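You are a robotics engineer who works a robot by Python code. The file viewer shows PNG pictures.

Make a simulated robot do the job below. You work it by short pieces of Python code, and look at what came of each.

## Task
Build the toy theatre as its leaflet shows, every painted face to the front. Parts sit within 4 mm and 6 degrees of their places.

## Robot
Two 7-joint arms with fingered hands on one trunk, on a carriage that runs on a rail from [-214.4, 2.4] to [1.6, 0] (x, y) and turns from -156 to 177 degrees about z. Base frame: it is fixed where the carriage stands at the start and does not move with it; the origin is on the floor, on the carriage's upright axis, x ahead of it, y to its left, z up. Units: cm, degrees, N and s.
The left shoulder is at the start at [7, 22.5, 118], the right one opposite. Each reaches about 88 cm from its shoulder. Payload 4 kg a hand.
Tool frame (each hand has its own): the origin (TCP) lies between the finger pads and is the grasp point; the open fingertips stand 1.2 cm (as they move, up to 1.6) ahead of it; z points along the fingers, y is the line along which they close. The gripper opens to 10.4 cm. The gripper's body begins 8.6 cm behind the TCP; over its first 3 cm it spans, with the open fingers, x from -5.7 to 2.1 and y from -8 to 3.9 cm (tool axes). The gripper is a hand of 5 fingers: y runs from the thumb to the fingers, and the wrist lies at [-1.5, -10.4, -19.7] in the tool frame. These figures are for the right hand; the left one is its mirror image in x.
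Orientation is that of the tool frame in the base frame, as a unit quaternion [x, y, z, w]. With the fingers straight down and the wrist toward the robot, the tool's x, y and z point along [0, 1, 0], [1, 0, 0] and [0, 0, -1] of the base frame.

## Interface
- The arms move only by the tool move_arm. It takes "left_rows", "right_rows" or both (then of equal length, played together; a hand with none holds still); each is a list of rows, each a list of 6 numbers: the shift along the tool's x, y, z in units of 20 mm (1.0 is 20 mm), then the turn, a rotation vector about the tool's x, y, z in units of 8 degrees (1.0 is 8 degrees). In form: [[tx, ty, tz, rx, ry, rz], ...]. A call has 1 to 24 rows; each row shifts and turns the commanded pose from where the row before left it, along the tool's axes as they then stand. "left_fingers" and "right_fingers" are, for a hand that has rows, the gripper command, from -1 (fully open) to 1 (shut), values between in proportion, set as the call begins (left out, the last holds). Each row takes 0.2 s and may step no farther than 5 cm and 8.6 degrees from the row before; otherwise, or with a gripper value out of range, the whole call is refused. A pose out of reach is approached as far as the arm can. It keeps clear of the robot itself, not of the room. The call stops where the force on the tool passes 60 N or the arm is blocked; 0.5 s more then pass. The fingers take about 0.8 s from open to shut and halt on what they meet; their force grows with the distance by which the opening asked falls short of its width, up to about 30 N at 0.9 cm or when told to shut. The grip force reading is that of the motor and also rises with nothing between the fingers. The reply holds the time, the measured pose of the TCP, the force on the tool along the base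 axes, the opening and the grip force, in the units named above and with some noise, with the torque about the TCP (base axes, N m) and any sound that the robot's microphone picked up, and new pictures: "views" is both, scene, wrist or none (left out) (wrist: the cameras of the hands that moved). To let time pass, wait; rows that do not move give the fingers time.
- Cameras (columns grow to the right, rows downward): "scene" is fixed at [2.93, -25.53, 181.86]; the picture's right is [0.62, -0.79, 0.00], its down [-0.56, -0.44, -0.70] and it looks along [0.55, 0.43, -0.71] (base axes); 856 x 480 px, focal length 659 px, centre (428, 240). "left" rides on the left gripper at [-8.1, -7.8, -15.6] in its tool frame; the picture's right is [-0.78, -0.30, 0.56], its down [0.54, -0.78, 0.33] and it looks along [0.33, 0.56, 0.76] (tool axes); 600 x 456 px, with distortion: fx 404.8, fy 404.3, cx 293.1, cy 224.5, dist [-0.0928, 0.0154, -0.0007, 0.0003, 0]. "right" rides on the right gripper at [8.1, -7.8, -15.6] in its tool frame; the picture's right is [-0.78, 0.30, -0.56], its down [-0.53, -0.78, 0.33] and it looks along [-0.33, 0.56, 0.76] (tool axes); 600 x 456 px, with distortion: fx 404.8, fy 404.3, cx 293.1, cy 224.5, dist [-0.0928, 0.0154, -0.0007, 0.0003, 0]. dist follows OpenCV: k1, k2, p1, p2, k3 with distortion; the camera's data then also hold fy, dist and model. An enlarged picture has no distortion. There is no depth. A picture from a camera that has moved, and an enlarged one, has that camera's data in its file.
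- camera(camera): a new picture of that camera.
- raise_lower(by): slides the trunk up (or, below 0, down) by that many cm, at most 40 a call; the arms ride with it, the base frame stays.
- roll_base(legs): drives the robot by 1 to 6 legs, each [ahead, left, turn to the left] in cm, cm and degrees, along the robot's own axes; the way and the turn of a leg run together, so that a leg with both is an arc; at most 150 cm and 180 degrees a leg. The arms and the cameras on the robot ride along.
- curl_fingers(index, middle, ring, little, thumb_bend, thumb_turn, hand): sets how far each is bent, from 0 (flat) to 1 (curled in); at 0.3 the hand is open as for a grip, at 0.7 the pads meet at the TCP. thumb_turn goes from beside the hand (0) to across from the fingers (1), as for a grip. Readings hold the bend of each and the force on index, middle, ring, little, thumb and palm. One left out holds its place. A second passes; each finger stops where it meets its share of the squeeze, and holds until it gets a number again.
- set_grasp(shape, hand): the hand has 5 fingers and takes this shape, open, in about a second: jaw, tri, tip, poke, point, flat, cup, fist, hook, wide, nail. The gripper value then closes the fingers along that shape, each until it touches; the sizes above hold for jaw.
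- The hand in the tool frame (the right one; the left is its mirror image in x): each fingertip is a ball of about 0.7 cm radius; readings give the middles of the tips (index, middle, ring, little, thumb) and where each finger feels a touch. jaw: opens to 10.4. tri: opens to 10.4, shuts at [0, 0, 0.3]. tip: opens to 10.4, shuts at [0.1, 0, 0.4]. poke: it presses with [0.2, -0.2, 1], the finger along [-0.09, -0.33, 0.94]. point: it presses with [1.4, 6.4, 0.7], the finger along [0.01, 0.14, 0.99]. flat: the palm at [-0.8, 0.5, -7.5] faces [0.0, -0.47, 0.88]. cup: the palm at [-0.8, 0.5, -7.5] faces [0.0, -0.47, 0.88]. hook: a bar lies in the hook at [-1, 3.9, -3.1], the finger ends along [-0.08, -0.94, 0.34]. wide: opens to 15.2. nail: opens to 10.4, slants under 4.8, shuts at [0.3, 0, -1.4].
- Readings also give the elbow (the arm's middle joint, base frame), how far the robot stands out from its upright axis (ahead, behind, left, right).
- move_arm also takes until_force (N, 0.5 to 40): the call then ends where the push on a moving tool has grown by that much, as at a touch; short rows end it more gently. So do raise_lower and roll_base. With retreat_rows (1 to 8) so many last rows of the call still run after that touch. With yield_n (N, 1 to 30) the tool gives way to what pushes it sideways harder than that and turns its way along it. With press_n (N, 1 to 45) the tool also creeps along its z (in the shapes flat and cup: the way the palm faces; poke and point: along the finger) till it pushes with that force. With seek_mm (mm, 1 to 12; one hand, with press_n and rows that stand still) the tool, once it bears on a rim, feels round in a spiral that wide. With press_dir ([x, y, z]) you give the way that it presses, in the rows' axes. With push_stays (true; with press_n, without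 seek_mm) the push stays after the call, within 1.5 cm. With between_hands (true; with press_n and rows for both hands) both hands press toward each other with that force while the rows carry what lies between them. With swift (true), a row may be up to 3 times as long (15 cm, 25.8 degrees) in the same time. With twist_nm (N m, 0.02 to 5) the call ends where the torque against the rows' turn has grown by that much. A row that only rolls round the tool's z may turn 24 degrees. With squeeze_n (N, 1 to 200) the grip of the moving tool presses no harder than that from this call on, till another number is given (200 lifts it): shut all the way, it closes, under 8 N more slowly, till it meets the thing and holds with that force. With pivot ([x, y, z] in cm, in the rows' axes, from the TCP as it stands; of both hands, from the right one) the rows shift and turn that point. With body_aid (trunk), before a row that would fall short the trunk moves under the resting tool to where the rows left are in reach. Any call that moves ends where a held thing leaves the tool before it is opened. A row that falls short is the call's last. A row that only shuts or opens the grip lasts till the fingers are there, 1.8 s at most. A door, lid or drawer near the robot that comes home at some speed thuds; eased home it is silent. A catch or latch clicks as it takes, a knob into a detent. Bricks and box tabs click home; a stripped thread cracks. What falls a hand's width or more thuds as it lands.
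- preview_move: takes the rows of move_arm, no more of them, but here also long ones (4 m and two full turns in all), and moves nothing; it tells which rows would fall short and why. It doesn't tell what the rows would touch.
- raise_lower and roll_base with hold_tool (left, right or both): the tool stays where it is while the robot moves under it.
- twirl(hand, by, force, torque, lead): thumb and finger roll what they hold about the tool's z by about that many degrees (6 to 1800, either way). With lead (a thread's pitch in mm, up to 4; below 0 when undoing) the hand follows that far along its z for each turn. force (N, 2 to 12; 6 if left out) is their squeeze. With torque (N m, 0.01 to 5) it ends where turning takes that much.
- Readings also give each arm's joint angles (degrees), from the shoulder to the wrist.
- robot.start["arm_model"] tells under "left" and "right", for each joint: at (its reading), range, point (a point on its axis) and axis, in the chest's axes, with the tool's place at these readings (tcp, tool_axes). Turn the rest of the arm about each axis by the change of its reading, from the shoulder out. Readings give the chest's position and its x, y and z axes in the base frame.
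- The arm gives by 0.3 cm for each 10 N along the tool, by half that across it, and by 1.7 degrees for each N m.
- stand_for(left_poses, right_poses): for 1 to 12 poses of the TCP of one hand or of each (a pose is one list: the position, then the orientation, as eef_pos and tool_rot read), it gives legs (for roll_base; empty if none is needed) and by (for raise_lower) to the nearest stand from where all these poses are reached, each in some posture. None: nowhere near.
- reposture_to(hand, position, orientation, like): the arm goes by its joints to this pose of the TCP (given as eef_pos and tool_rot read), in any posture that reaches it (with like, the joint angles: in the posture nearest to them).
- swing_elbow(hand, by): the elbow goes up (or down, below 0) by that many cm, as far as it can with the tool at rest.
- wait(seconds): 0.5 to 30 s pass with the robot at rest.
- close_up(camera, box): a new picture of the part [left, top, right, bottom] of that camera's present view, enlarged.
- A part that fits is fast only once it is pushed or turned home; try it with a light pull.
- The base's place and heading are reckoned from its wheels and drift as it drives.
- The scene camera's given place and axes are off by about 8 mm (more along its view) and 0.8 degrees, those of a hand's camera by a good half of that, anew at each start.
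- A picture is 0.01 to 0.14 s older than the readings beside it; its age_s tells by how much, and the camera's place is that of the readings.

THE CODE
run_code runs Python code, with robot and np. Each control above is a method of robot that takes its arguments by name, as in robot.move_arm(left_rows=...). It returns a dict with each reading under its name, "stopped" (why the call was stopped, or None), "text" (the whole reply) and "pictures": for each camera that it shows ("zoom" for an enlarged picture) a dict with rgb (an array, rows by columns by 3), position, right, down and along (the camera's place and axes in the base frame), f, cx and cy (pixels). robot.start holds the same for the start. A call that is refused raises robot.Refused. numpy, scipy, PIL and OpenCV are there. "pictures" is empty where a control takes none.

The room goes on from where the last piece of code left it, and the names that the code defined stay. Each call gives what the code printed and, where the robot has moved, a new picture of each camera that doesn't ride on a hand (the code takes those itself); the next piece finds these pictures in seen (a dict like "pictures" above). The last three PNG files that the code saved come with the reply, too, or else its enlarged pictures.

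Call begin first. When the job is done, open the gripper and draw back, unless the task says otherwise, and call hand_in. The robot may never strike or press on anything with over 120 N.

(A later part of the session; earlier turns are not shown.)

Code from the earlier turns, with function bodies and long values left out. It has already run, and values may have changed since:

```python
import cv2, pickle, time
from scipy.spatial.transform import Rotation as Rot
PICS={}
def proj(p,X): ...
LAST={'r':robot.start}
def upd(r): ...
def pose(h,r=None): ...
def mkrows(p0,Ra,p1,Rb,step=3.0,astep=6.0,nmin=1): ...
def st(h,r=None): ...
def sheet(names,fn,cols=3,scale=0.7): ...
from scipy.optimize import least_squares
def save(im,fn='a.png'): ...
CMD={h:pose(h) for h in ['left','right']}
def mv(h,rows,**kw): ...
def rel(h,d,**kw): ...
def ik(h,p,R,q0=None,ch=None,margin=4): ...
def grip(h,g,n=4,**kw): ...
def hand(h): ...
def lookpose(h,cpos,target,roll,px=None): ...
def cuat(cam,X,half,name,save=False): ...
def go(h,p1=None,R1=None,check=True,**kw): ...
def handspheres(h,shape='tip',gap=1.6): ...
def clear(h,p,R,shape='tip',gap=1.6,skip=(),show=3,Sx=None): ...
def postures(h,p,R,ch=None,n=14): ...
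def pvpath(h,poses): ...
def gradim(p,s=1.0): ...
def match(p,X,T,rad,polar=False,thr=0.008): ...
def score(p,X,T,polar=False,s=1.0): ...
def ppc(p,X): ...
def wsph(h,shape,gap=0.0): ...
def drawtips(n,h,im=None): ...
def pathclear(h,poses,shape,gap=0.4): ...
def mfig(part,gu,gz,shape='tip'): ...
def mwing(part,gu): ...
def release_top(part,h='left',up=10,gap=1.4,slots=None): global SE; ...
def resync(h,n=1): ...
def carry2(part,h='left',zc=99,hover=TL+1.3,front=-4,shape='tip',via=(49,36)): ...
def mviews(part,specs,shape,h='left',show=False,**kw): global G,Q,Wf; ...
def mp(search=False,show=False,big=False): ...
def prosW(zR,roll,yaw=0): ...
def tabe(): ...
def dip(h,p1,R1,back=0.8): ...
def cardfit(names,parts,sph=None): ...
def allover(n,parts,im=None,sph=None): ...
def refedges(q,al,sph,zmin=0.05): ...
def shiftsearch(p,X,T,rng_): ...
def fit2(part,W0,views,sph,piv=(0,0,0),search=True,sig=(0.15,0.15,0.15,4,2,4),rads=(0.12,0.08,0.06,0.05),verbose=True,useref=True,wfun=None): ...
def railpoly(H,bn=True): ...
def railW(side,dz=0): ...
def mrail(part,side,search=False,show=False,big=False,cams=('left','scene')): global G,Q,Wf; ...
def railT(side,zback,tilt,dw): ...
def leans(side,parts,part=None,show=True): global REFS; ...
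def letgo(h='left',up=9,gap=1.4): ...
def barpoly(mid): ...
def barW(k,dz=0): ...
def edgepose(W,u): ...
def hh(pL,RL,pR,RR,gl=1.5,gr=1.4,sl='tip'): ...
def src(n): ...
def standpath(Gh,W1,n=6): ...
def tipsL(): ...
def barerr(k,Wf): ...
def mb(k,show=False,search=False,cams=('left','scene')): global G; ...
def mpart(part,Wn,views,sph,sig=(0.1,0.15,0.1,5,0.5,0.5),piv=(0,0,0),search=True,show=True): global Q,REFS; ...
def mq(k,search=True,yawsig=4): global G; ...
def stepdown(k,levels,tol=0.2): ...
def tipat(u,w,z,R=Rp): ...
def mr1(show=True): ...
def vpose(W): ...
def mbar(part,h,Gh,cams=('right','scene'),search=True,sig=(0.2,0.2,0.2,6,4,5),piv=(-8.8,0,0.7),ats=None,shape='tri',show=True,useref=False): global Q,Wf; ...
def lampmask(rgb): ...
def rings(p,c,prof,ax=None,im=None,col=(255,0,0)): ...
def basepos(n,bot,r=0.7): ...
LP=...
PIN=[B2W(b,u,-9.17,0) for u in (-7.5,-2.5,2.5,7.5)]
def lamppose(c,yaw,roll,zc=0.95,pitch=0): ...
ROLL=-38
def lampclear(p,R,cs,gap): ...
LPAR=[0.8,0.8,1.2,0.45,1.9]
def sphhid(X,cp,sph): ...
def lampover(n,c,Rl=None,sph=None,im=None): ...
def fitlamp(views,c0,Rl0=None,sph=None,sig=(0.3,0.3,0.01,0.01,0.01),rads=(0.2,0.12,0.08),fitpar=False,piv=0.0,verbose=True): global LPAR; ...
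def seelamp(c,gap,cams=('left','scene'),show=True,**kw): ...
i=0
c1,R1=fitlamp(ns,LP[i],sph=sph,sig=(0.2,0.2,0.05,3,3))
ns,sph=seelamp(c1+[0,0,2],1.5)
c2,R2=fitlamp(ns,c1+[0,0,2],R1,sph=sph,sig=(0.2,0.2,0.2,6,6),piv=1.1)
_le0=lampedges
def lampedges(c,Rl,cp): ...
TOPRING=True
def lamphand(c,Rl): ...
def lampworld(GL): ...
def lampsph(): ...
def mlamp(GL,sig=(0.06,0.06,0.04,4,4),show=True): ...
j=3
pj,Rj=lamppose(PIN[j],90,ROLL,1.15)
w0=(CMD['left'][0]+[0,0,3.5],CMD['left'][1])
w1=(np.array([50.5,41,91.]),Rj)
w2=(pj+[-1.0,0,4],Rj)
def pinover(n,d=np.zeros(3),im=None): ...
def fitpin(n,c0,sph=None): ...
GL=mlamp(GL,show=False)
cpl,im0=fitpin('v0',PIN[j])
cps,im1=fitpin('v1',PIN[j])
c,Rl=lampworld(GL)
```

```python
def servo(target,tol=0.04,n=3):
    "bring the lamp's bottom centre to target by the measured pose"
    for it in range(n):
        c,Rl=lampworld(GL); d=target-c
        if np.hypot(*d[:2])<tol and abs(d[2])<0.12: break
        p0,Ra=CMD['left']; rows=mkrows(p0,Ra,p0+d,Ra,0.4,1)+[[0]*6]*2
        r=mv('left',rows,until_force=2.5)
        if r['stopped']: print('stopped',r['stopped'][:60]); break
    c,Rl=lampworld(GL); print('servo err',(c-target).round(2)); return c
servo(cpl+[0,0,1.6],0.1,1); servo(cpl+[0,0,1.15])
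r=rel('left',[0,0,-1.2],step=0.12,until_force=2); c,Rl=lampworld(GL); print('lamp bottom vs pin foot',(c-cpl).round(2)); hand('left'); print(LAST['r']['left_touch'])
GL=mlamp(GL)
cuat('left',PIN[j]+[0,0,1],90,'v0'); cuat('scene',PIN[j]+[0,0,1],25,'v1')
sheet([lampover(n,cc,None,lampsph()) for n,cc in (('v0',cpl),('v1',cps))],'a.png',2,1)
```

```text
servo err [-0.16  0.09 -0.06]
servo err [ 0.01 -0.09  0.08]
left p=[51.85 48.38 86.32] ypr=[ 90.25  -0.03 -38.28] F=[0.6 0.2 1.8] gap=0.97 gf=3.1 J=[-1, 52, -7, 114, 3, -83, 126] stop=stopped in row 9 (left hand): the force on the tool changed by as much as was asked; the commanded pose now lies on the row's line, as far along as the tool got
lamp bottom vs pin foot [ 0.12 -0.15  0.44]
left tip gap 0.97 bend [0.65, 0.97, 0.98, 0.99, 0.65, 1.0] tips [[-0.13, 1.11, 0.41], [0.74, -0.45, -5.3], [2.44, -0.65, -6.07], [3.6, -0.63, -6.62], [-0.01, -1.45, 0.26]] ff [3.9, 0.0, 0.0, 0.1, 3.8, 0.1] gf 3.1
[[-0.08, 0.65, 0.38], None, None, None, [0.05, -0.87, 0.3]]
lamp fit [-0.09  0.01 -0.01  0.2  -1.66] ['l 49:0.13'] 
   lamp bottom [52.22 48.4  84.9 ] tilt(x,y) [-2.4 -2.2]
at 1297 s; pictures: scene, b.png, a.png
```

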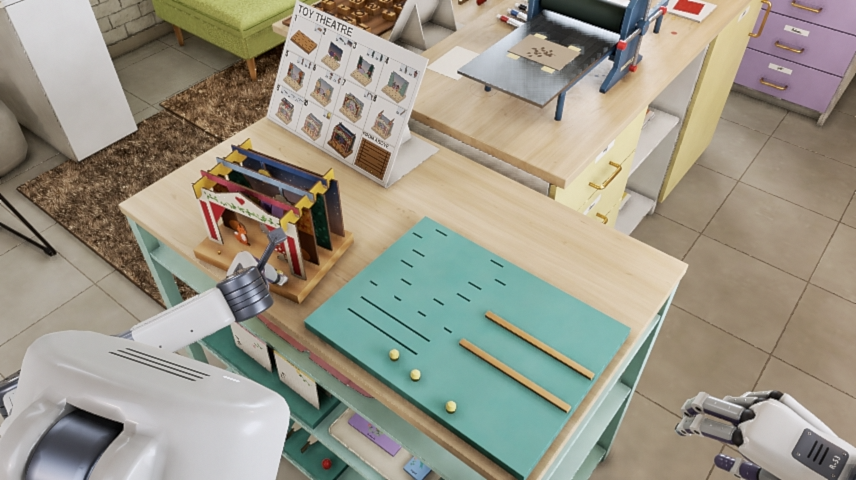

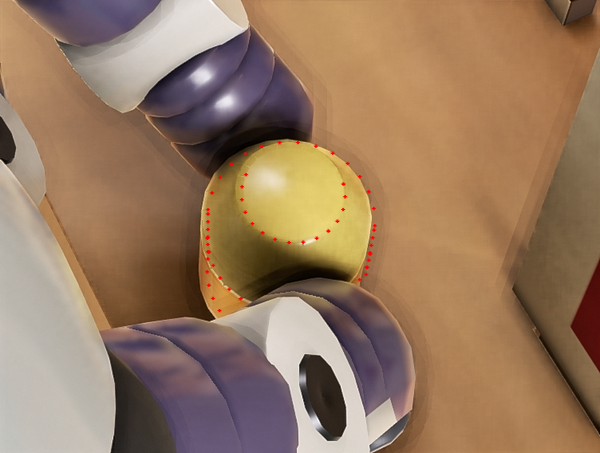

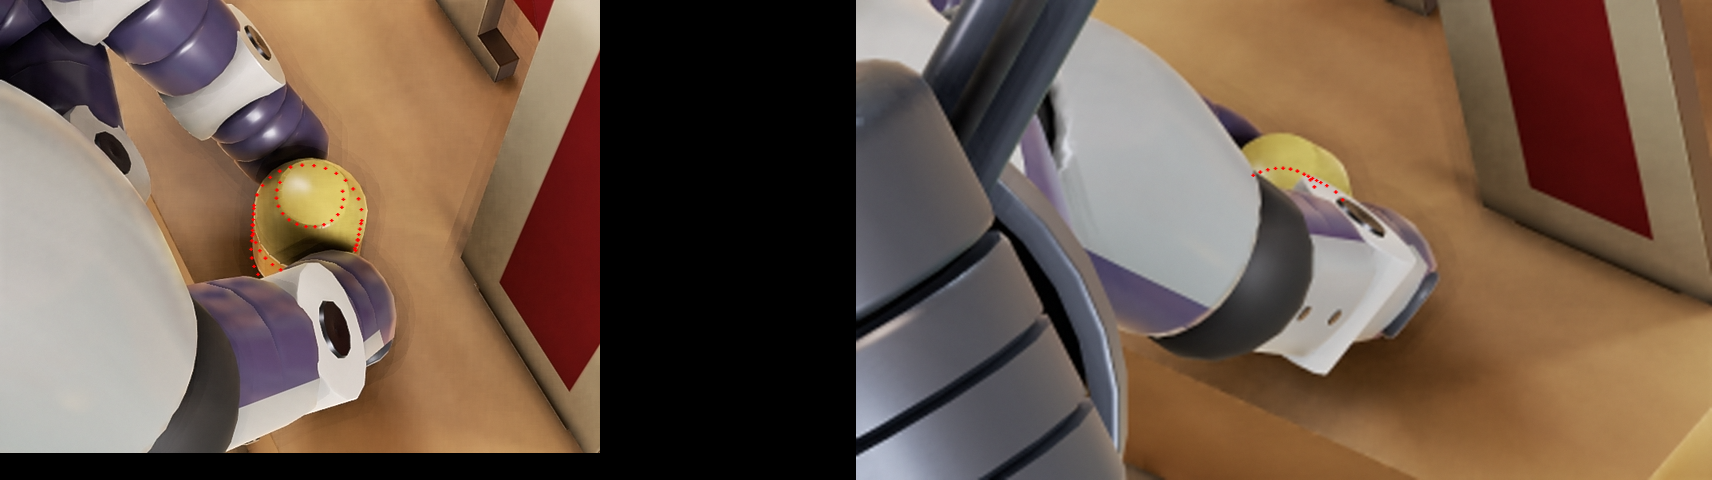

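```python
rel('left',[0,0,0.5],step=0.2,verbose=False); GL=mlamp(GL,show=False); c,Rl=lampworld(GL); print((c-cpl).round(2))
def shiftto(target,back=0.5):
    c,Rl=lampworld(GL); d=target-c; p0,Ra=CMD['left']; dip('left',p0+d,Ra,back); c,Rl=lampworld(GL); print('err',(c-target).round(2)); return c-target
e=shiftto(cpl+[0,0,1.0])
if np.hypot(*e[:2])>0.05: e=shiftto(cpl+[0,0,1.0])
r=rel('left',[0,0,-1.05],step=0.1,until_force=2); c,Rl=lampworld(GL); print('lamp bottom vs pin foot',(c-cpl).round(2)); hand('left')
GL2=mlamp(GL)
cuat('left',PIN[j]+[0,0,1],90,'v0'); cuat('scene',PIN[j]+[0,0,1],25,'v1')
sheet([lampover(n,cc,None,lampsph()) for n,cc in (('v0',cpl),('v1',cps))],'a.png',2,1)
```

```text
lamp fit [ 0.03 -0.01  0.    1.08 -3.19] ['l 27:0.16'] 
   lamp bottom [52.16 48.52 85.34] tilt(x,y) [-5.5 -3.2]
[-0.   -0.01  0.87]
err [ 0.02 -0.03  0.07]
left p=[51.56 48.34 86.22] ypr=[ 90.11   0.04 -38.28] F=[-0.4 -0.8  1.5] gap=0.85 gf=2.4 J=[-2, 52, -6, 114, 3, -83, 126] stop=stopped in row 10 (left hand): the force on the tool changed by as much as was asked; the commanded pose now lies on the row's line, as far along as the tool got
lamp bottom vs pin foot [-0.14 -0.16  0.34]
left tip gap 0.85 bend [0.66, 0.97, 0.98, 0.99, 0.66, 1.0] tips [[-0.12, 1.09, 0.34], [0.74, -0.45, -5.3], [2.44, -0.65, -6.07], [3.6, -0.63, -6.62], [-0.11, -1.56, 0.37]] ff [3.3, 0.0, 0.0, 0.0, 3.9, 0.0] gf 2.4
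lamp fit [ 0.03 -0.04 -0.01  0.76  1.35] ['l 42:0.11'] 
   lamp bottom [52.03 48.34 84.8 ] tilt(x,y) [-4.2 -3.9]
at 1302 s; pictures: scene, b.png, a.png
```

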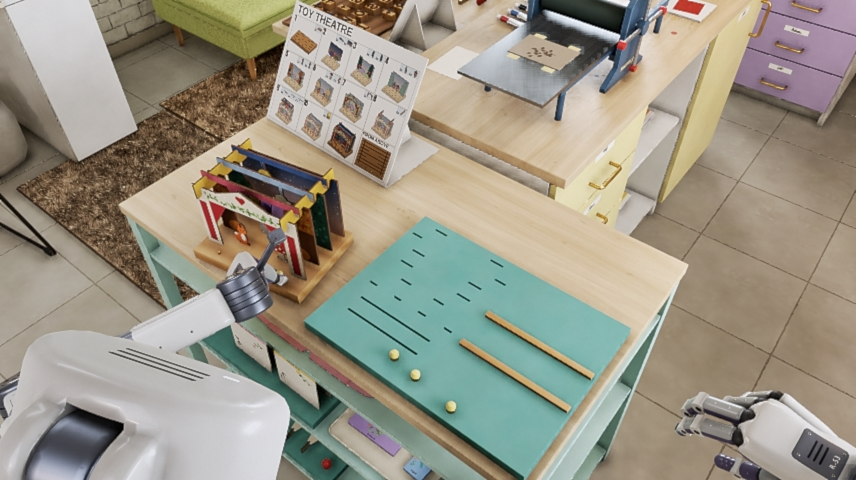

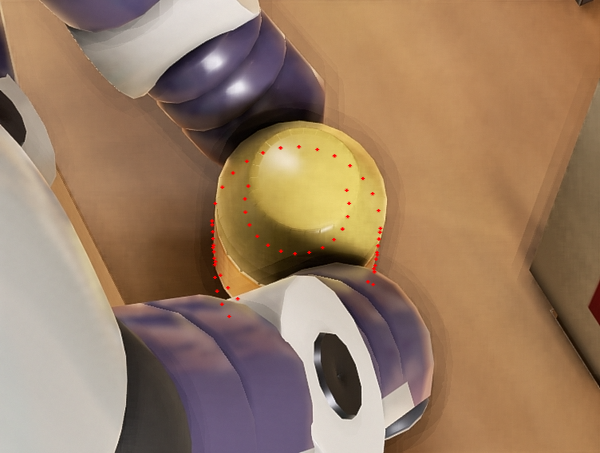

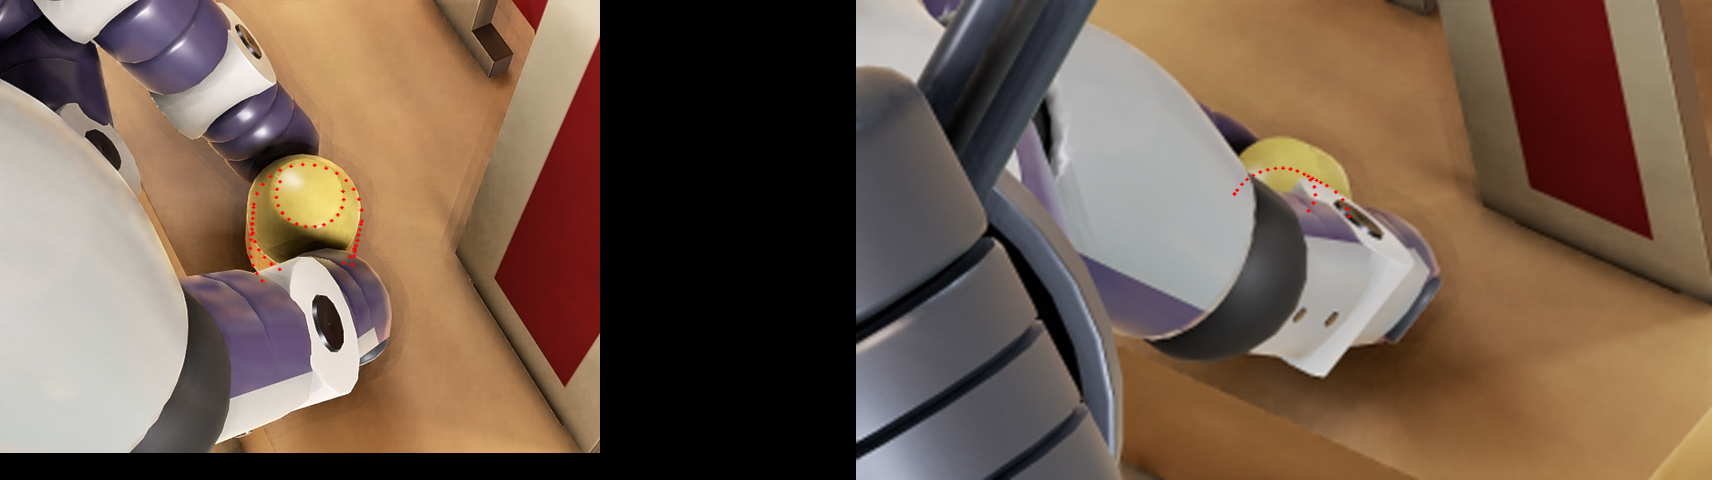

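```python
cuat('left',cpl+[0,0,1.5],55,'vleft'); cuat('scene',cps+[0,0,1.5],18,'vscene'); sph=lampsph()
best=[]
for dz in (0.4,0.6,0.8):
  for tx in (-8,0,8):
    c_,R_l=fitlamp(['vleft'],cpl+[0,0,dz],Rot.from_rotvec(np.radians([tx,0,0])),sph=sph,sig=(0.08,0.08,0.2,8,8),rads=(0.12,0.08,0.05),verbose=False)
    p=PICS['vleft']; Xl,Tl=lampedges(c_,R_l,p['position']); X=c_+R_l.apply(Xl); m=~sphhid(X,p['position'],sph); gradim(p,1.0)
    best.append((score(p,X[m],R_l.apply(Tl[m]),False,1.0),c_,R_l)); print(dz,tx,round(best[-1][0],3),(c_-cpl).round(2),np.degrees(R_l.apply([0,0,1])[:2]).round(1))
_,c_,R_l=max(best,key=lambda z:z[0])
sheet([lampover('vleft',c_,R_l,sph),lampover('vscene',c_-cpl+cps,R_l,sph),PICS['vleft']['rgb']],'a.png',2,1)
```

```text
0.4 -8 1.803 [-0.11 -0.04  0.54] [1.9 5.5]
0.4 0 2.047 [-0.11 -0.08  0.55] [-0.6 -1.6]
0.4 8 2.293 [-0.09  0.01  0.52] [-0.9 -7.1]
0.6 -8 1.418 [-0.05 -0.03  0.49] [2.  7.3]
0.6 0 1.574 [-0.08 -0.02  0.68] [0.9 0.3]
0.6 8 2.36 [-0.09  0.02  0.56] [-1.5 -7.8]
0.8 -8 1.459 [-0.03  0.02  0.91] [-0.2  4.5]
0.8 0 1.448 [-0.05  0.02  0.83] [ 0.3 -0.3]
0.8 8 1.756 [-0.05  0.07  0.98] [ -4.3 -14.3]
at 1302 s; pictures: a.png
```

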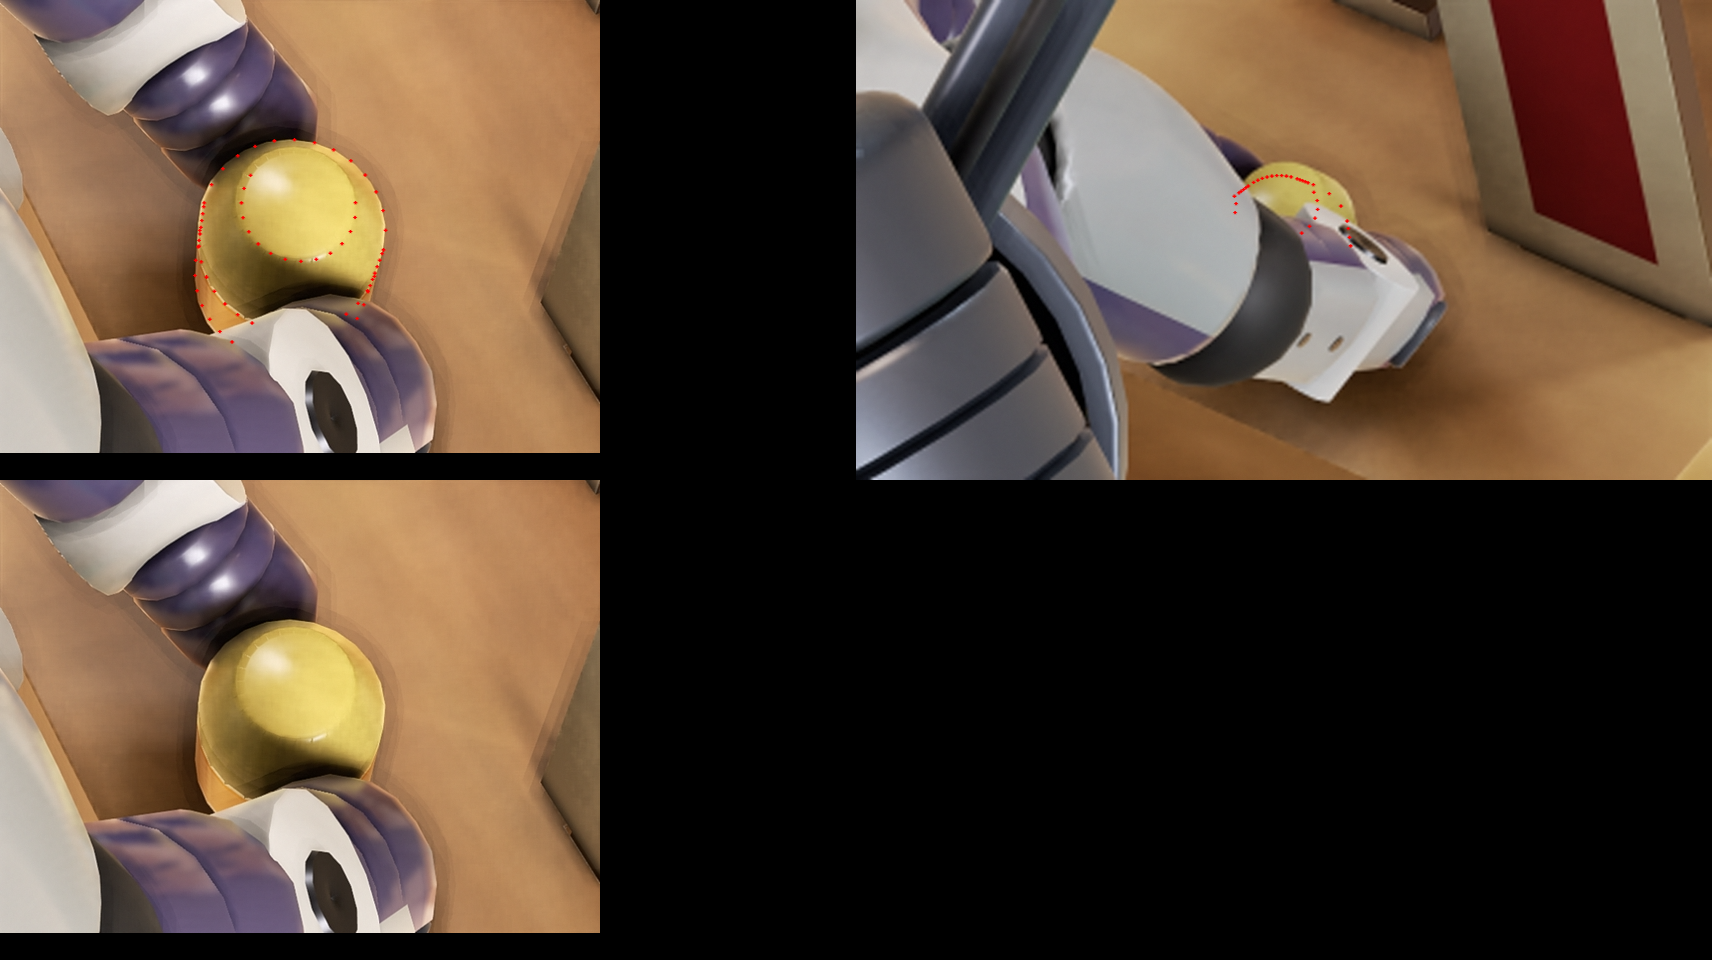

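```python
GL=lamphand(c_,R_l); piv=c_+[0,0,0.15]
Rq=Rot.from_rotvec(np.radians([-6.5,1.0,0])); p0,Ra=CMD['left']; p1=piv+Rq.apply(p0-piv)+[0.08,0.05,0.06]; R1=Rq*Ra
print(p1-p0,clear('left',p1,R1,'tip',1.6),clear('left',p1+[0,0,-0.6],R1,'tip',2.7))
r=go('left',p1,R1,step=0.1,astep=1.0); hand('left')
def mlamp2(cref,dzs=(0.0,0.3,0.6),txs=(-5,0,5),tys=(0,)):
    cuat('left',cref+[0,0,1.3],55,'vleft'); cuat('scene',cps+[0,0,1.3],18,'vscene'); sph=lampsph(); best=[]; p=PICS['vleft']
    for dz in dzs:
      for tx in txs:
       for ty in tys:
        c_,R_l=fitlamp(['vleft'],cref+[0,0,dz],Rot.from_rotvec(np.radians([tx,ty,0])),sph=sph,sig=(0.08,0.08,0.2,8,8),rads=(0.12,0.08,0.05),verbose=False)
        Xl,Tl=lampedges(c_,R_l,p['position']); X=c_+R_l.apply(Xl); m=~sphhid(X,p['position'],sph); gradim(p,1.0)
        best.append((score(p,X[m],R_l.apply(Tl[m]),False,1.0),c_,R_l))
    best.sort(key=lambda z:-z[0])
    for s_,c_,R_l in best[:3]: print('  ',round(s_,2),(c_-cref).round(2),np.degrees(R_l.apply([0,0,1])[:2]).round(1))
    _,c_,R_l=best[0]; sheet([lampover('vleft',c_,R_l,sph),lampover('vscene',cps,None,sph)],'a.png',2,1); return c_,R_l
c_,R_l=mlamp2(cpl)
```

```text
[0.1  0.17 0.09] ([(1.92, 'pros', [0.0, -1.6, 0.3]), (3.67, 'mush', [0.0, 1.5, 0.4]), (4.74, 'rail2', [-8.3, -8.6, -16.6])], 85.07) ([(2.01, 'pros', [0.0, -2.1, 0.3]), (3.54, 'mush', [0.0, 2.0, 0.4]), (4.42, 'rail2', [-8.3, -8.6, -16.6])], 84.41)
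left p=[51.8  48.67 86.42] ypr=[ 90.5    6.45 -36.99] F=[0.5 0.8 0.2] gap=0.85 gf=3.3 J=[-2, 52, -2, 113, 11, -82, 124] stop=None
left tip gap 0.85 bend [0.65, 0.97, 0.98, 0.99, 0.66, 1.0] tips [[-0.11, 1.17, 0.51], [0.74, -0.45, -5.3], [2.44, -0.65, -6.07], [3.6, -0.63, -6.62], [0.04, -1.44, 0.26]] ff [4.3, 0.0, 0.1, 0.1, 3.3, 0.0] gf 3.3
   2.35 [-0.07 -0.01  0.81] [-2.6 -2.8]
   2.26 [-0.07 -0.02  0.81] [-2.8 -2.4]
   2.21 [-0.06  0.03  0.73] [-2.4 -3.1]
at 1304 s; pictures: scene, a.png
```

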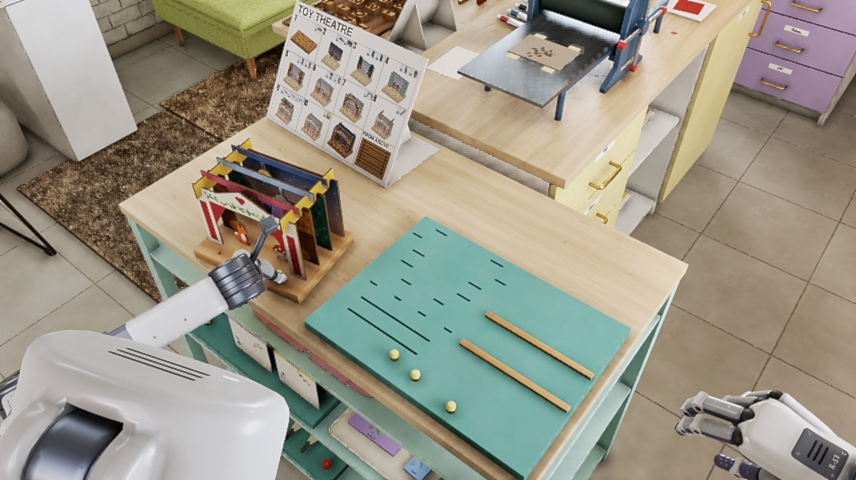

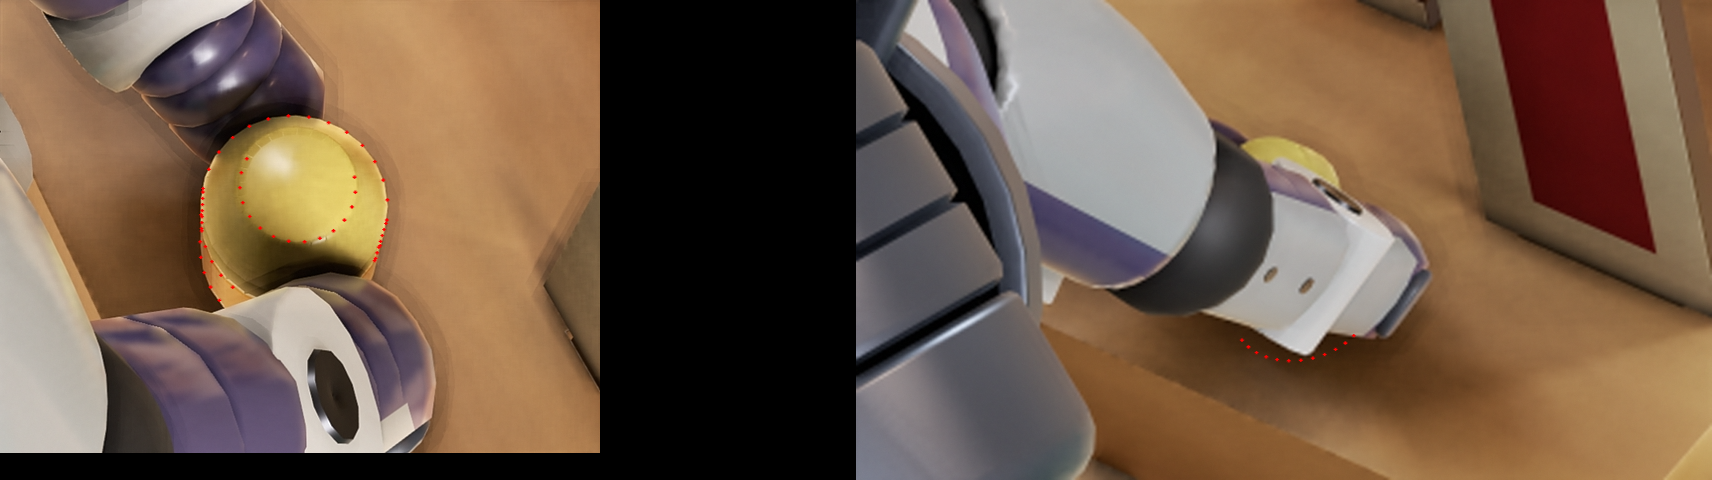

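```python
SL=wsph('left','tip',1.5); SR=handspheres('right','tri',4.4); tgt=cps+[0,0,0.8]; out=[]
for cp in [(65,20,90),(66,18,92),(63,22,89),(42,18,88),(40,20,87),(38,18,89)]:
  for px in [(170,170),(110,300),(120,120),(300,80)]:
    for roll in range(-180,180,20):
        p_,R_=lookpose('right',cp,tgt,roll,px); Cw=R_.apply(SR[:,:3])+p_; over=Cw[:,0]+SR[:,3]>45
        low=(Cw[over,2]-SR[over,3]).min() if over.any() else 99
        if low<87: continue
        dl=(np.linalg.norm(Cw[:,None]-SL[None,:,:3],axis=2)-SR[:,3:]-SL[None,:,3]).min(); dc=clear('right',p_,R_,Sx=SR,show=1)[0][0][0]
        if dl<3 or dc<4: continue
        q,e=ik('right',p_,R_,[40,10,-70,90,70,30,-40]); q2,e2=ik('right',p_,R_,[90,15,-100,75,40,30,50])
        if e2<e: q,e=q2,e2
        if e<0.2: out.append((cp,px,roll,round(low,1),round(dl,1),dc,p_.round(1),q.round()))
for o_ in out: print(o_)
```

```text
, 300), -140, 99, np.float64(6.7), 15.1, array([40.1, 37.4, 85.9]), array([  63.,  -14., -109.,   78.,    9.,  -24.,  -90.]))
((42, 18, 88), (110, 300), -120, 99, np.float64(5.1), 14.18, array([40.4, 37.5, 88.6]), array([  66.,  -12., -106.,   79.,   23.,  -16.,  -84.]))
((42, 18, 88), (120, 120), -180, 99, np.float64(3.8), 16.64, array([37.8, 36.9, 90.9]), array([  74.,  -19., -129.,   80.,  -52.,  -39.,  -29.]))
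((42, 18, 88), (120, 120), -60, np.float64(87.4), np.float64(8.5), 9.55, array([55.5, 31.3, 93. ]), array([ 52.,  -4., -78.,  70.,  55.,   3., -57.]))
((42, 18, 88), (120, 120), 120, 99, np.float64(13.9), 15.61, array([38.7, 35.7, 80.2]), array([ 39.,  -8., -94.,  62.,  86.,   9.,  86.]))
((42, 18, 88), (120, 120), 140, 99, np.float64(10.7), 16.37, array([37.2, 36.5, 83.6]), array([ 32.,  -8., -85.,  69., 149.,   3.,  33.]))
((42, 18, 88), (120, 120), 160, 99, np.float64(7.1), 16.91, array([36.9, 36.9, 87.3]), array([  47.,   -8., -102.,   75.,  122.,   16.,  100.]))
((42, 18, 88), (300, 80), -100, np.float64(90.7), np.float64(3.3), 8.02, array([53.1, 32.7, 94.6]), array([  85.,  -19., -123.,   77.,  -18.,  -46.,   17.]))
((42, 18, 88), (300, 80), -80, np.float64(90.0), np.float64(5.7), 8.06, array([55.3, 31.8, 92.1]), array([  81.,  -14., -116.,   75.,  -14.,  -35.,   23.]))
((42, 18, 88), (300, 80), -60, np.float64(87.4), np.float64(9.0), 8.52, array([56.6, 31.1, 88.9]), array([  76.,  -11., -109.,   70.,   -7.,  -22.,   26.]))
((42, 18, 88), (300, 80), 140, 99, np.float64(6.7), 13.59, array([37.8, 37.2, 87.7]), array([  45.,  -17., -109.,   49.,   63.,   40.,  126.]))
((42, 18, 88), (300, 80), 160, 99, np.float64(4.4), 13.58, array([38.8, 37.1, 91. ]), array([  43.,  -15., -102.,   58.,   73.,   36.,  129.]))
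((40, 20, 87), (170, 170), -180, 99, np.float64(4.8), 13.6, array([39.5, 39.6, 87.7]), array([ 38., -15., -94.,  67., 129.,  23.,  90.]))
((40, 20, 87), (170, 170), -60, np.float64(90.3), np.float64(4.2), 7.33, array([52.1, 34.6, 92.1]), array([ 47.,  -9., -75.,  71.,  41.,  -6., -61.]))
((40, 20, 87), (170, 170), -40, np.float64(87.3), np.float64(7.2), 7.55, array([53.7, 33.7, 89.9]), array([ 54.,  -7., -85.,  64.,  61.,   6., -50.]))
((40, 20, 87), (170, 170), 140, 99, np.float64(10.0), 12.63, array([40.1, 39. , 82.1]), array([ 31., -17., -88.,  53.,  86.,  19.,  86.]))
((40, 20, 87), (170, 170), 160, 99, np.float64(7.5), 13.28, array([39.4, 39.5, 84.8]), array([ 32., -16., -90.,  60., 110.,  19.,  83.]))
((40, 20, 87), (110, 300), -180, 99, np.float64(10.1), 13.56, array([41.6, 38.4, 80.5]), array([ 40., -18., -99.,  62., 156.,  34.,  59.]))
((40, 20, 87), (110, 300), -160, 99, np.float64(8.0), 14.42, array([40.2, 39.1, 82.8]), array([  53.,  -19., -109.,   69.,   -8.,  -34.,  -99.]))
((40, 20, 87), (110, 300), -140, 99, np.float64(6.0), 14.7, array([39.7, 39.5, 85.4]), array([  58.,  -18., -107.,   73.,    2.,  -29.,  -87.]))
((40, 20, 87), (110, 300), -120, 99, np.float64(4.2), 13.8, array([40. , 39.6, 88.1]), array([  59.,  -15., -101.,   76.,   14.,  -21.,  -82.]))
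((40, 20, 87), (110, 300), -100, 99, np.float64(3.1), 12.52, array([41.1, 39.2, 90.6]), array([ 61., -13., -98.,  76.,  28., -12., -77.]))
((40, 20, 87), (110, 300), -20, np.float64(87.0), np.float64(3.8), 8.07, array([50.3, 35.5, 93.1]), array([ 56.,  -9., -89.,  57.,  25.,  29.,  -5.]))
((40, 20, 87), (120, 120), -180, 99, np.float64(3.3), 16.36, array([37.3, 39.1, 90.4]), array([  63.,  -19., -120.,   74.,  -51.,  -36.,  -42.]))
((40, 20, 87), (120, 120), -80, np.float64(91.0), np.float64(3.8), 8.58, array([52.1, 33.2, 95.1]), array([ 37.,  -9., -65.,  76.,  30.,  -6., -70.]))
((40, 20, 87), (120, 120), -60, np.float64(89.4), np.float64(7.6), 8.88, array([54.5, 32. , 92.5]), array([ 39.,  -8., -66.,  71.,  44.,  -2., -62.]))
((40, 20, 87), (120, 120), 120, 99, np.float64(12.7), 15.17, array([38.2, 38.1, 79.7]), array([ 33., -14., -90.,  56.,  86.,  12.,  81.]))
((40, 20, 87), (120, 120), 140, 99, np.float64(10.5), 15.98, array([36.7, 38.9, 83. ]), array([ 23., -14., -76.,  62., 141.,   2.,  28.]))
((40, 20, 87), (120, 120), 160, 99, np.float64(6.8), 16.54, array([36.4, 39.3, 86.8]), array([ 25., -13., -79.,  69., 157.,   6.,  35.]))
((40, 20, 87), (300, 80), -80, np.float64(89.5), np.float64(4.5), 7.37, array([54.4, 32.5, 91.6]), array([  81.,  -18., -119.,   73.,  -13.,  -42.,   27.]))
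((38, 18, 89), (170, 170), -180, 99, np.float64(5.0), 15.57, array([38.1, 37.6, 88.7]), array([  45.,  -13., -102.,   78.,  -36.,  -35.,  -95.]))
((38, 18, 89), (170, 170), -60, np.float64(91.4), np.float64(4.1), 9.77, array([50.7, 32.4, 93.1]), array([ 42.,  -6., -70.,  80.,  30., -17., -55.]))
((38, 18, 89), (170, 170), -40, np.float64(88.4), np.float64(7.2), 10.09, array([52.2, 31.4, 90.9]), array([ 43.,  -5., -70.,  76.,  45., -11., -49.]))
((38, 18, 89), (170, 170), 140, 99, np.float64(10.8), 14.81, array([38.6, 36.7, 83.2]), array([ 15., -14., -67.,  67., 131.,   7.,  14.]))
((38, 18, 89), (170, 170), 160, 99, np.float64(7.9), 15.36, array([37.9, 37.4, 85.9]), array([ 16., -14., -70.,  72., 149.,  14.,  19.]))
((38, 18, 89), (110, 300), -180, 99, np.float64(10.8), 15.67, array([40. , 36. , 81.5]), array([ 13., -17., -68.,  73., 160.,  34.,   9.]))
((38, 18, 89), (110, 300), -160, 99, np.float64(8.7), 16.45, array([38.7, 36.9, 83.8]), array([  62.,  -19., -116.,   78.,   -2.,  -43.,  -90.]))
((38, 18, 89), (110, 300), -140, 99, np.float64(6.6), 16.75, array([38.2, 37.4, 86.4]), array([  62.,  -16., -109.,   82.,    6.,  -36.,  -84.]))
((38, 18, 89), (110, 300), -120, 99, np.float64(4.7), 15.84, array([38.6, 37.6, 89.2]), array([  62.,  -13., -102.,   84.,   15.,  -29.,  -78.]))
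((38, 18, 89), (110, 300), -100, 99, np.float64(3.2), 14.63, array([39.8, 37.3, 91.6]), array([ 62., -10., -97.,  84.,  26., -20., -73.]))
((38, 18, 89), (110, 300), -20, np.float64(89.2), np.float64(3.7), 10.37, array([48.9, 33.5, 94.1]), array([ 63.,  -4., -98.,  70.,  56.,  24., -27.]))
((38, 18, 89), (120, 120), -180, 99, np.float64(3.4), 18.12, array([36. , 37.4, 91.5]), array([  37.,   -9.,  -91.,   84.,  -27.,  -22., -104.]))
((38, 18, 89), (120, 120), -80, np.float64(94.5), np.float64(3.7), 10.93, array([50.6, 31.2, 96.1]), array([ 34.,  -8., -63.,  85.,  19., -16., -63.]))
((38, 18, 89), (120, 120), -60, np.float64(91.2), np.float64(7.5), 11.29, array([53. , 29.8, 93.6]), array([ 33.,  -7., -59.,  82.,  29., -14., -55.]))
((38, 18, 89), (120, 120), -40, np.float64(87.3), np.float64(10.7), 12.09, array([54.4, 28.8, 90.2]), array([ 41.,  -2., -70.,  77., -13.,  -8.,  19.]))
((38, 18, 89), (120, 120), 100, 99, np.float64(15.8), 16.38, array([39. , 34.4, 78.2]), array([ 27.,  -7., -79.,  65., 131.,   8.,   5.]))
((38, 18, 89), (120, 120), 120, 99, np.float64(14.1), 17.26, array([36.6, 35.8, 80.8]), array([ 26.,  -8., -81.,  70., 144.,  11.,  12.]))
((38, 18, 89), (120, 120), 140, 99, np.float64(10.7), 18.0, array([35.2, 36.8, 84.2]), array([ 25.,  -8., -82.,  75., 156.,  13.,  19.]))
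((38, 18, 89), (120, 120), 160, 99, np.float64(7.1), 18.47, array([35. , 37.4, 87.9]), array([  47.,  -10., -105.,   79.,  139.,   28.,   85.]))
((38, 18, 89), (300, 80), -80, np.float64(90.5), np.float64(4.3), 9.89, array([52.8, 30.3, 92.6]), array([  88.,  -17., -122.,   82.,   -4.,  -48.,   27.]))
((38, 18, 89), (300, 80), -60, np.float64(87.9), np.float64(7.6), 10.35, array([54. , 29.4, 89.5]), array([  82.,  -11., -115.,   79.,   -2.,  -37.,   33.]))
((38, 18, 89), (300, 80), 100, 99, np.float64(11.3), 14.14, array([37.2, 36.2, 81.6]), array([  47.,  -14., -110.,   49.,   57.,   34.,   94.]))
((38, 18, 89), (300, 80), 120, 99, np.float64(9.1), 14.83, array([36. , 37.1, 84.8]), array([  43.,  -14., -106.,   53.,   63.,   35.,  101.]))
((38, 18, 89), (300, 80), 140, 99, np.float64(6.8), 15.38, array([36. , 37.5, 88.3]), array([  39.,  -14., -101.,   58.,   71.,   35.,  106.]))
((38, 18, 89), (300, 80), 160, 99, np.float64(4.3), 15.17, array([37.1, 37.4, 91.6]), array([ 35., -14., -95.,  64.,  80.,  33., 109.]))
at 1304 s; pictures: none, as the robot has not moved
```

```python
for o_ in out:
    if o_[0][0]>60 and o_[3]>=87 and np.abs(o_[7][5])<90:
        p_,R_=lookpose('right',o_[0],tgt,o_[2],o_[1]); print(o_[0],o_[1],o_[2],float(o_[3]),float(o_[4]),o_[5],o_[6],o_[7].astype(int),'wrist',(p_+R_.apply([-1.5,-10.4,-19.7])).round())
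```

```text
(66, 18, 92) (300, 80) -160 88.4 9.2 8.29 [54.7 33.  97.7] [  64  -19  -92   25   -2   59 -103] wrist [57. 11. 94.]
(66, 18, 92) (300, 80) -140 89.5 8.8 7.2 [57.7 34.6 98.5] [ 68 -19 -91  27  -5  51 -79] wrist [58. 12. 97.]
at 1304 s; pictures: none, as the robot has not moved
```

```python
SIDE=lookpose('right',(38,17,88.5),tgt,-60,(120,120)); print(SIDE[0],(SIDE[0]+SIDE[1].apply([-1.5,-10.4,-19.7])).round(1))
pm=SIDE[0]+[2,-26,12]
for o_ in postures('right',pm,SIDE[1],n=6)[:3]: print('  R',round(o_[0],2),o_[1].round(),o_[2].round(1))
print(pvpath('right',[(pm,SIDE[1]),(SIDE[0]+[0,-6,4],SIDE[1]),SIDE]))
go('right',pm,SIDE[1],step=2.5,astep=6); resync('right')
go('right',SIDE[0]+[0,-6,4],SIDE[1],step=2); go('right',*SIDE,step=1,until_force=4); resync('right')
cuat('right',tgt,45,'vright'); save(PICS['vright']['rgb'],'a.png'); hand('left')
```

```text
[52.81 28.9  93.36] [41.5  9.9 96.3]
  R 0.01 [ 38.  35. -46. 116.  72. -23. -66.] [ 26.1 -40.5  96.9]
  R 0.01 [ 58.  44. -71. 116.  37.  -6. -20.] [ 29.3 -44.8 105.6]
every row is in reach
right p=[ 54.83   2.66 105.02] ypr=[109.85 -31.25 -64.78] F=[-0.9  0.2 -1.1] gap=4.43 gf=0.1 J=[75, 46, -91, 116, -62, -10, 87] stop=None
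resync right [ 0.02 -0.27 -0.31] 0.46
right p=[52.77 22.94 97.56] ypr=[110.32 -31.13 -64.78] F=[-0.1 -0.4  1.1] gap=4.43 gf=0.0 J=[75, 11, -105, 96, -48, -30, 73] stop=None
right p=[52.7  29.04 93.18] ypr=[110.49 -31.15 -64.84] F=[ 0.5 -0.8  0. ] gap=4.43 gf=0.1 J=[68, 0, -104, 82, -54, -29, 76] stop=None
resync right [-0.12  0.13 -0.16] 0.35
left tip gap 0.9 bend [0.65, 0.97, 0.98, 0.99, 0.65, 1.0] tips [[-0.11, 1.17, 0.51], [0.74, -0.45, -5.3], [2.44, -0.65, -6.07], [3.6, -0.63, -6.62], [-0.13, -1.52, 0.36]] ff [3.4, 0.0, 0.0, 0.1, 3.3, 0.0] gf 2.8
at 1314 s; pictures: scene, a.png
```

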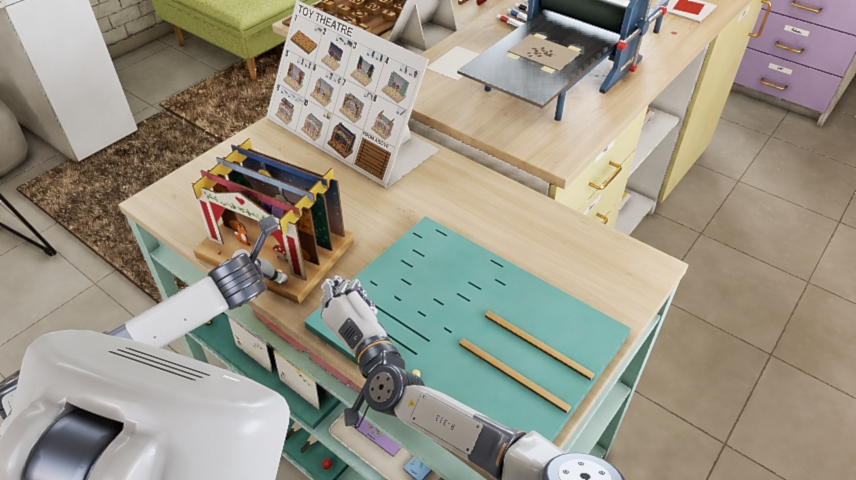

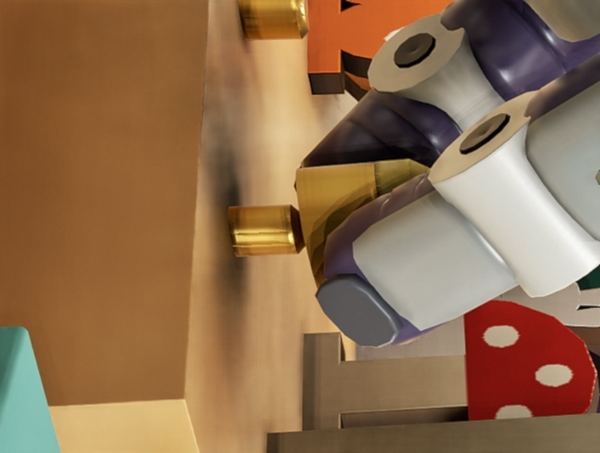

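```python
def side(X=None,hf=40):
    cuat('right',tgt if X is None else X,hf,'vright'); return np.ascontiguousarray(np.rot90(PICS['vright']['rgb']))
ims=[]
for s_ in (0.25,0.25,0.25):
    r=rel('left',[0,0,-s_],step=0.1,until_force=2.5,verbose=False); upd(robot.wait(seconds=0.5)); print(st('left')[:90],r['stopped'] is not None); ims.append(side())
    if LAST['r']['left_contact_force'][2]>1.8: break
save(np.concatenate(ims,1),'a.png')
```

```text
left p=[51.71 48.68 86.35] ypr=[ 90.5    6.45 -36.99] F=[-0.4  1.6  1.6] gap=1.04 gf=3.7 J False
left p=[51.72 48.59 86.02] ypr=[ 90.38   6.42 -37.14] F=[0.1 1.8 3.4] gap=1.12 gf=4.4 J=[- False
at 1317 s; pictures: scene, a.png
```

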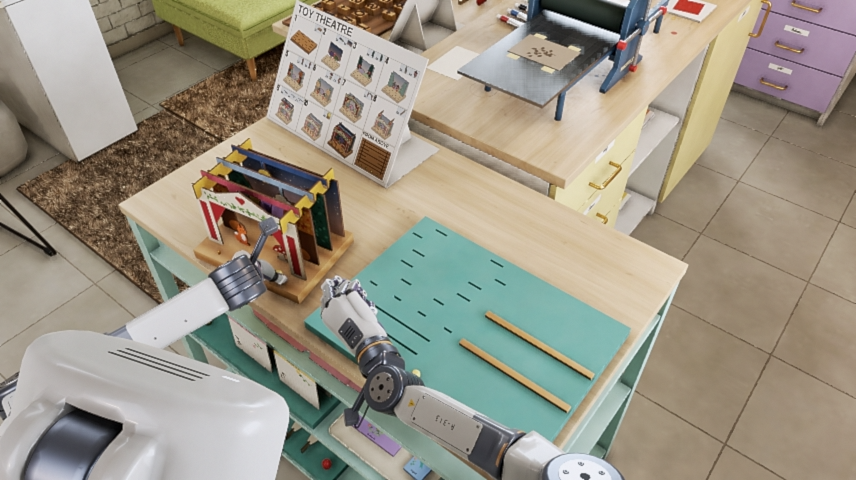

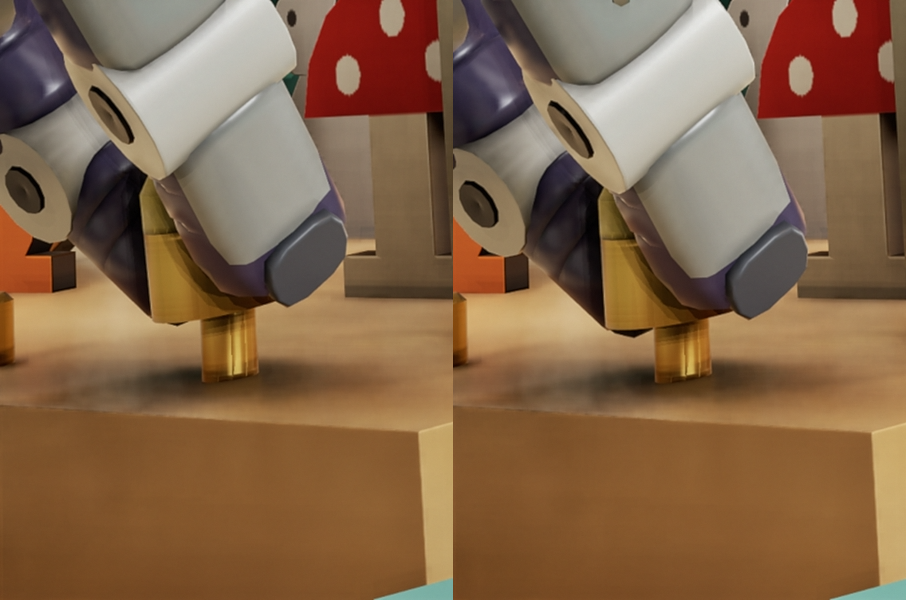

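```python
ims=[]
for d in ([0,0.1,0],[0,0.1,0],[0,0.1,0]):
    r=rel('left',d,step=0.1,verbose=False); upd(robot.wait(seconds=0.5)); print(st('left')[:100],LAST['r']['left_finger forces']); ims.append(side())
    if LAST['r']['left_contact_force'][1]<0.3: break
save(np.concatenate(ims,1),'b.png'); c_,R_l=mlamp2(cpl)
```

```text
left p=[51.74 48.76 85.91] ypr=[ 90.38   6.42 -37.14] F=[-0.1  0.7  4.1] gap=1.06 gf=4.1 J=[-2, 52,  [5.0, 0.1, 0.0, 0.0, 4.4, 0.0]
left p=[51.81 48.81 86.07] ypr=[ 90.35   6.53 -37.14] F=[ 1.3 -0.8  3.4] gap=1.04 gf=3.7 J=[-2, 52,  [4.2, 0.0, 0.1, 0.0, 5.0, 0.0]
   2.28 [-0.11  0.05  0.62] [-0.3 -1.4]
   2.25 [-0.11  0.04  0.63] [-0.3 -1.2]
   2.23 [-0.12  0.    0.69] [-0.5 -0.2]
at 1320 s; pictures: scene, b.png, a.png
```

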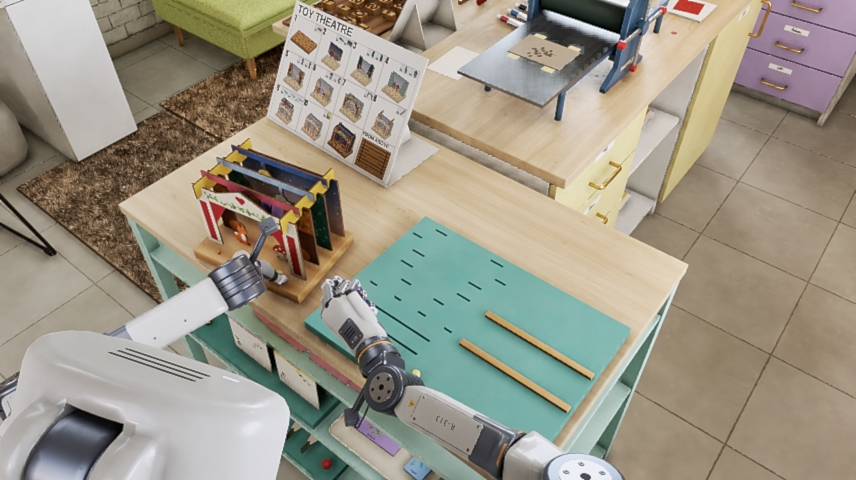

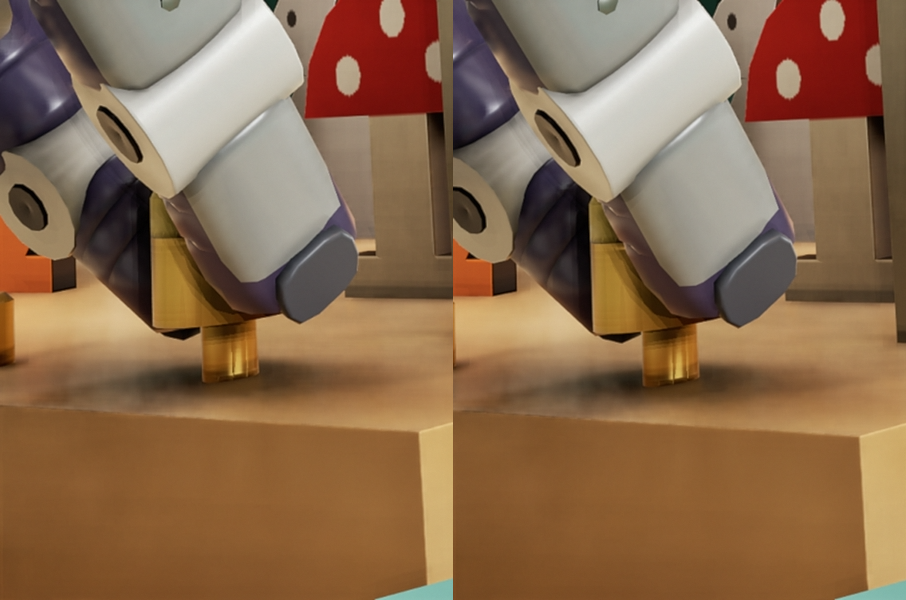

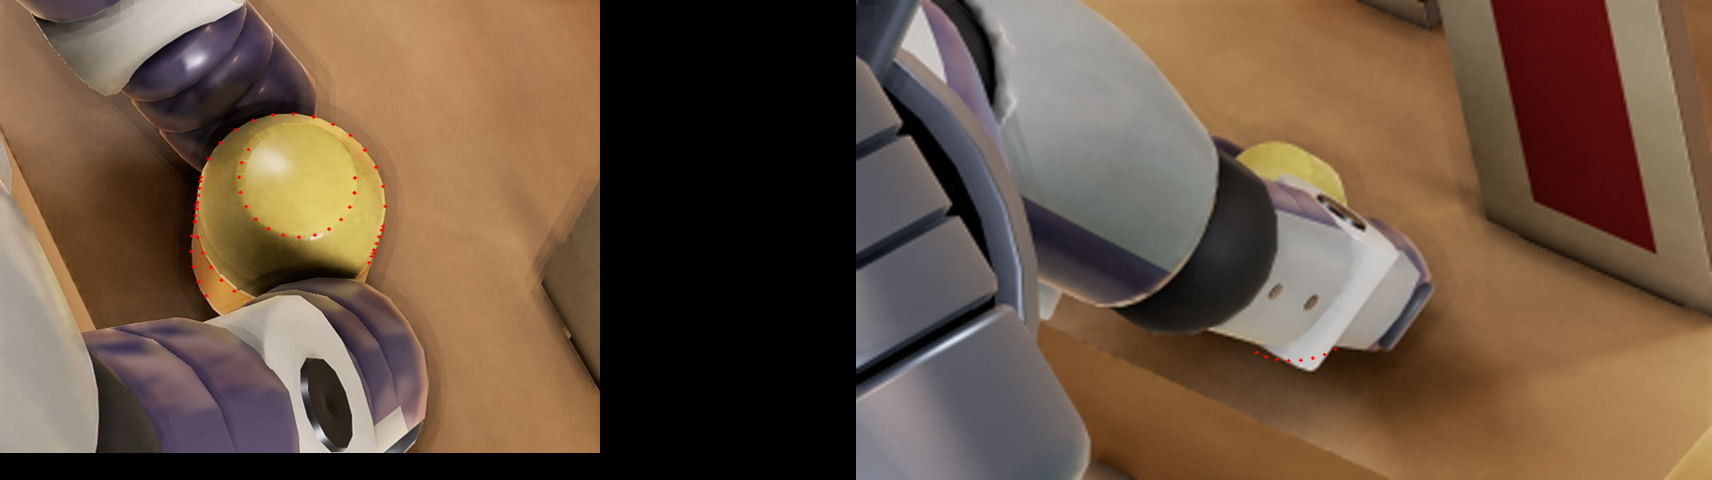

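```python
rel('left',[0,0,0.3],step=0.1,verbose=False); upd(robot.wait(seconds=0.5)); print(st('left')[:100])
grip('left',2.8,6); hand('left'); im0=side()
r=rel('left',[0,0,3.0],step=0.5,until_force=2); im1=side()
save(np.concatenate([im0,im1],1),'a.png')
```

```text
left p=[51.76 48.82 86.12] ypr=[ 90.43   6.31 -36.99] F=[ 0.  -2.3 -0.7] gap=0.96 gf=3.2 J=[-2, 52, 
left tip gap 2.54 bend [0.58, 0.93, 0.95, 0.96, 0.6, 1.0] tips [[0.0, 2.03, 0.46], [0.87, -0.24, -4.77], [2.54, -0.65, -5.53], [3.59, -0.69, -6.21], [-0.04, -2.15, 0.26]] ff [0.2, 0.1, 0.0, 0.0, 0.0, 0.1] gf 0.1
left p=[51.83 48.83 89.04] ypr=[ 90.43   6.31 -36.99] F=[0.  0.5 0.5] gap=2.54 gf=0.1 J=[0, 54, -1, 115, 14, -86, 123] stop=None
at 1325 s; pictures: scene, a.png
```

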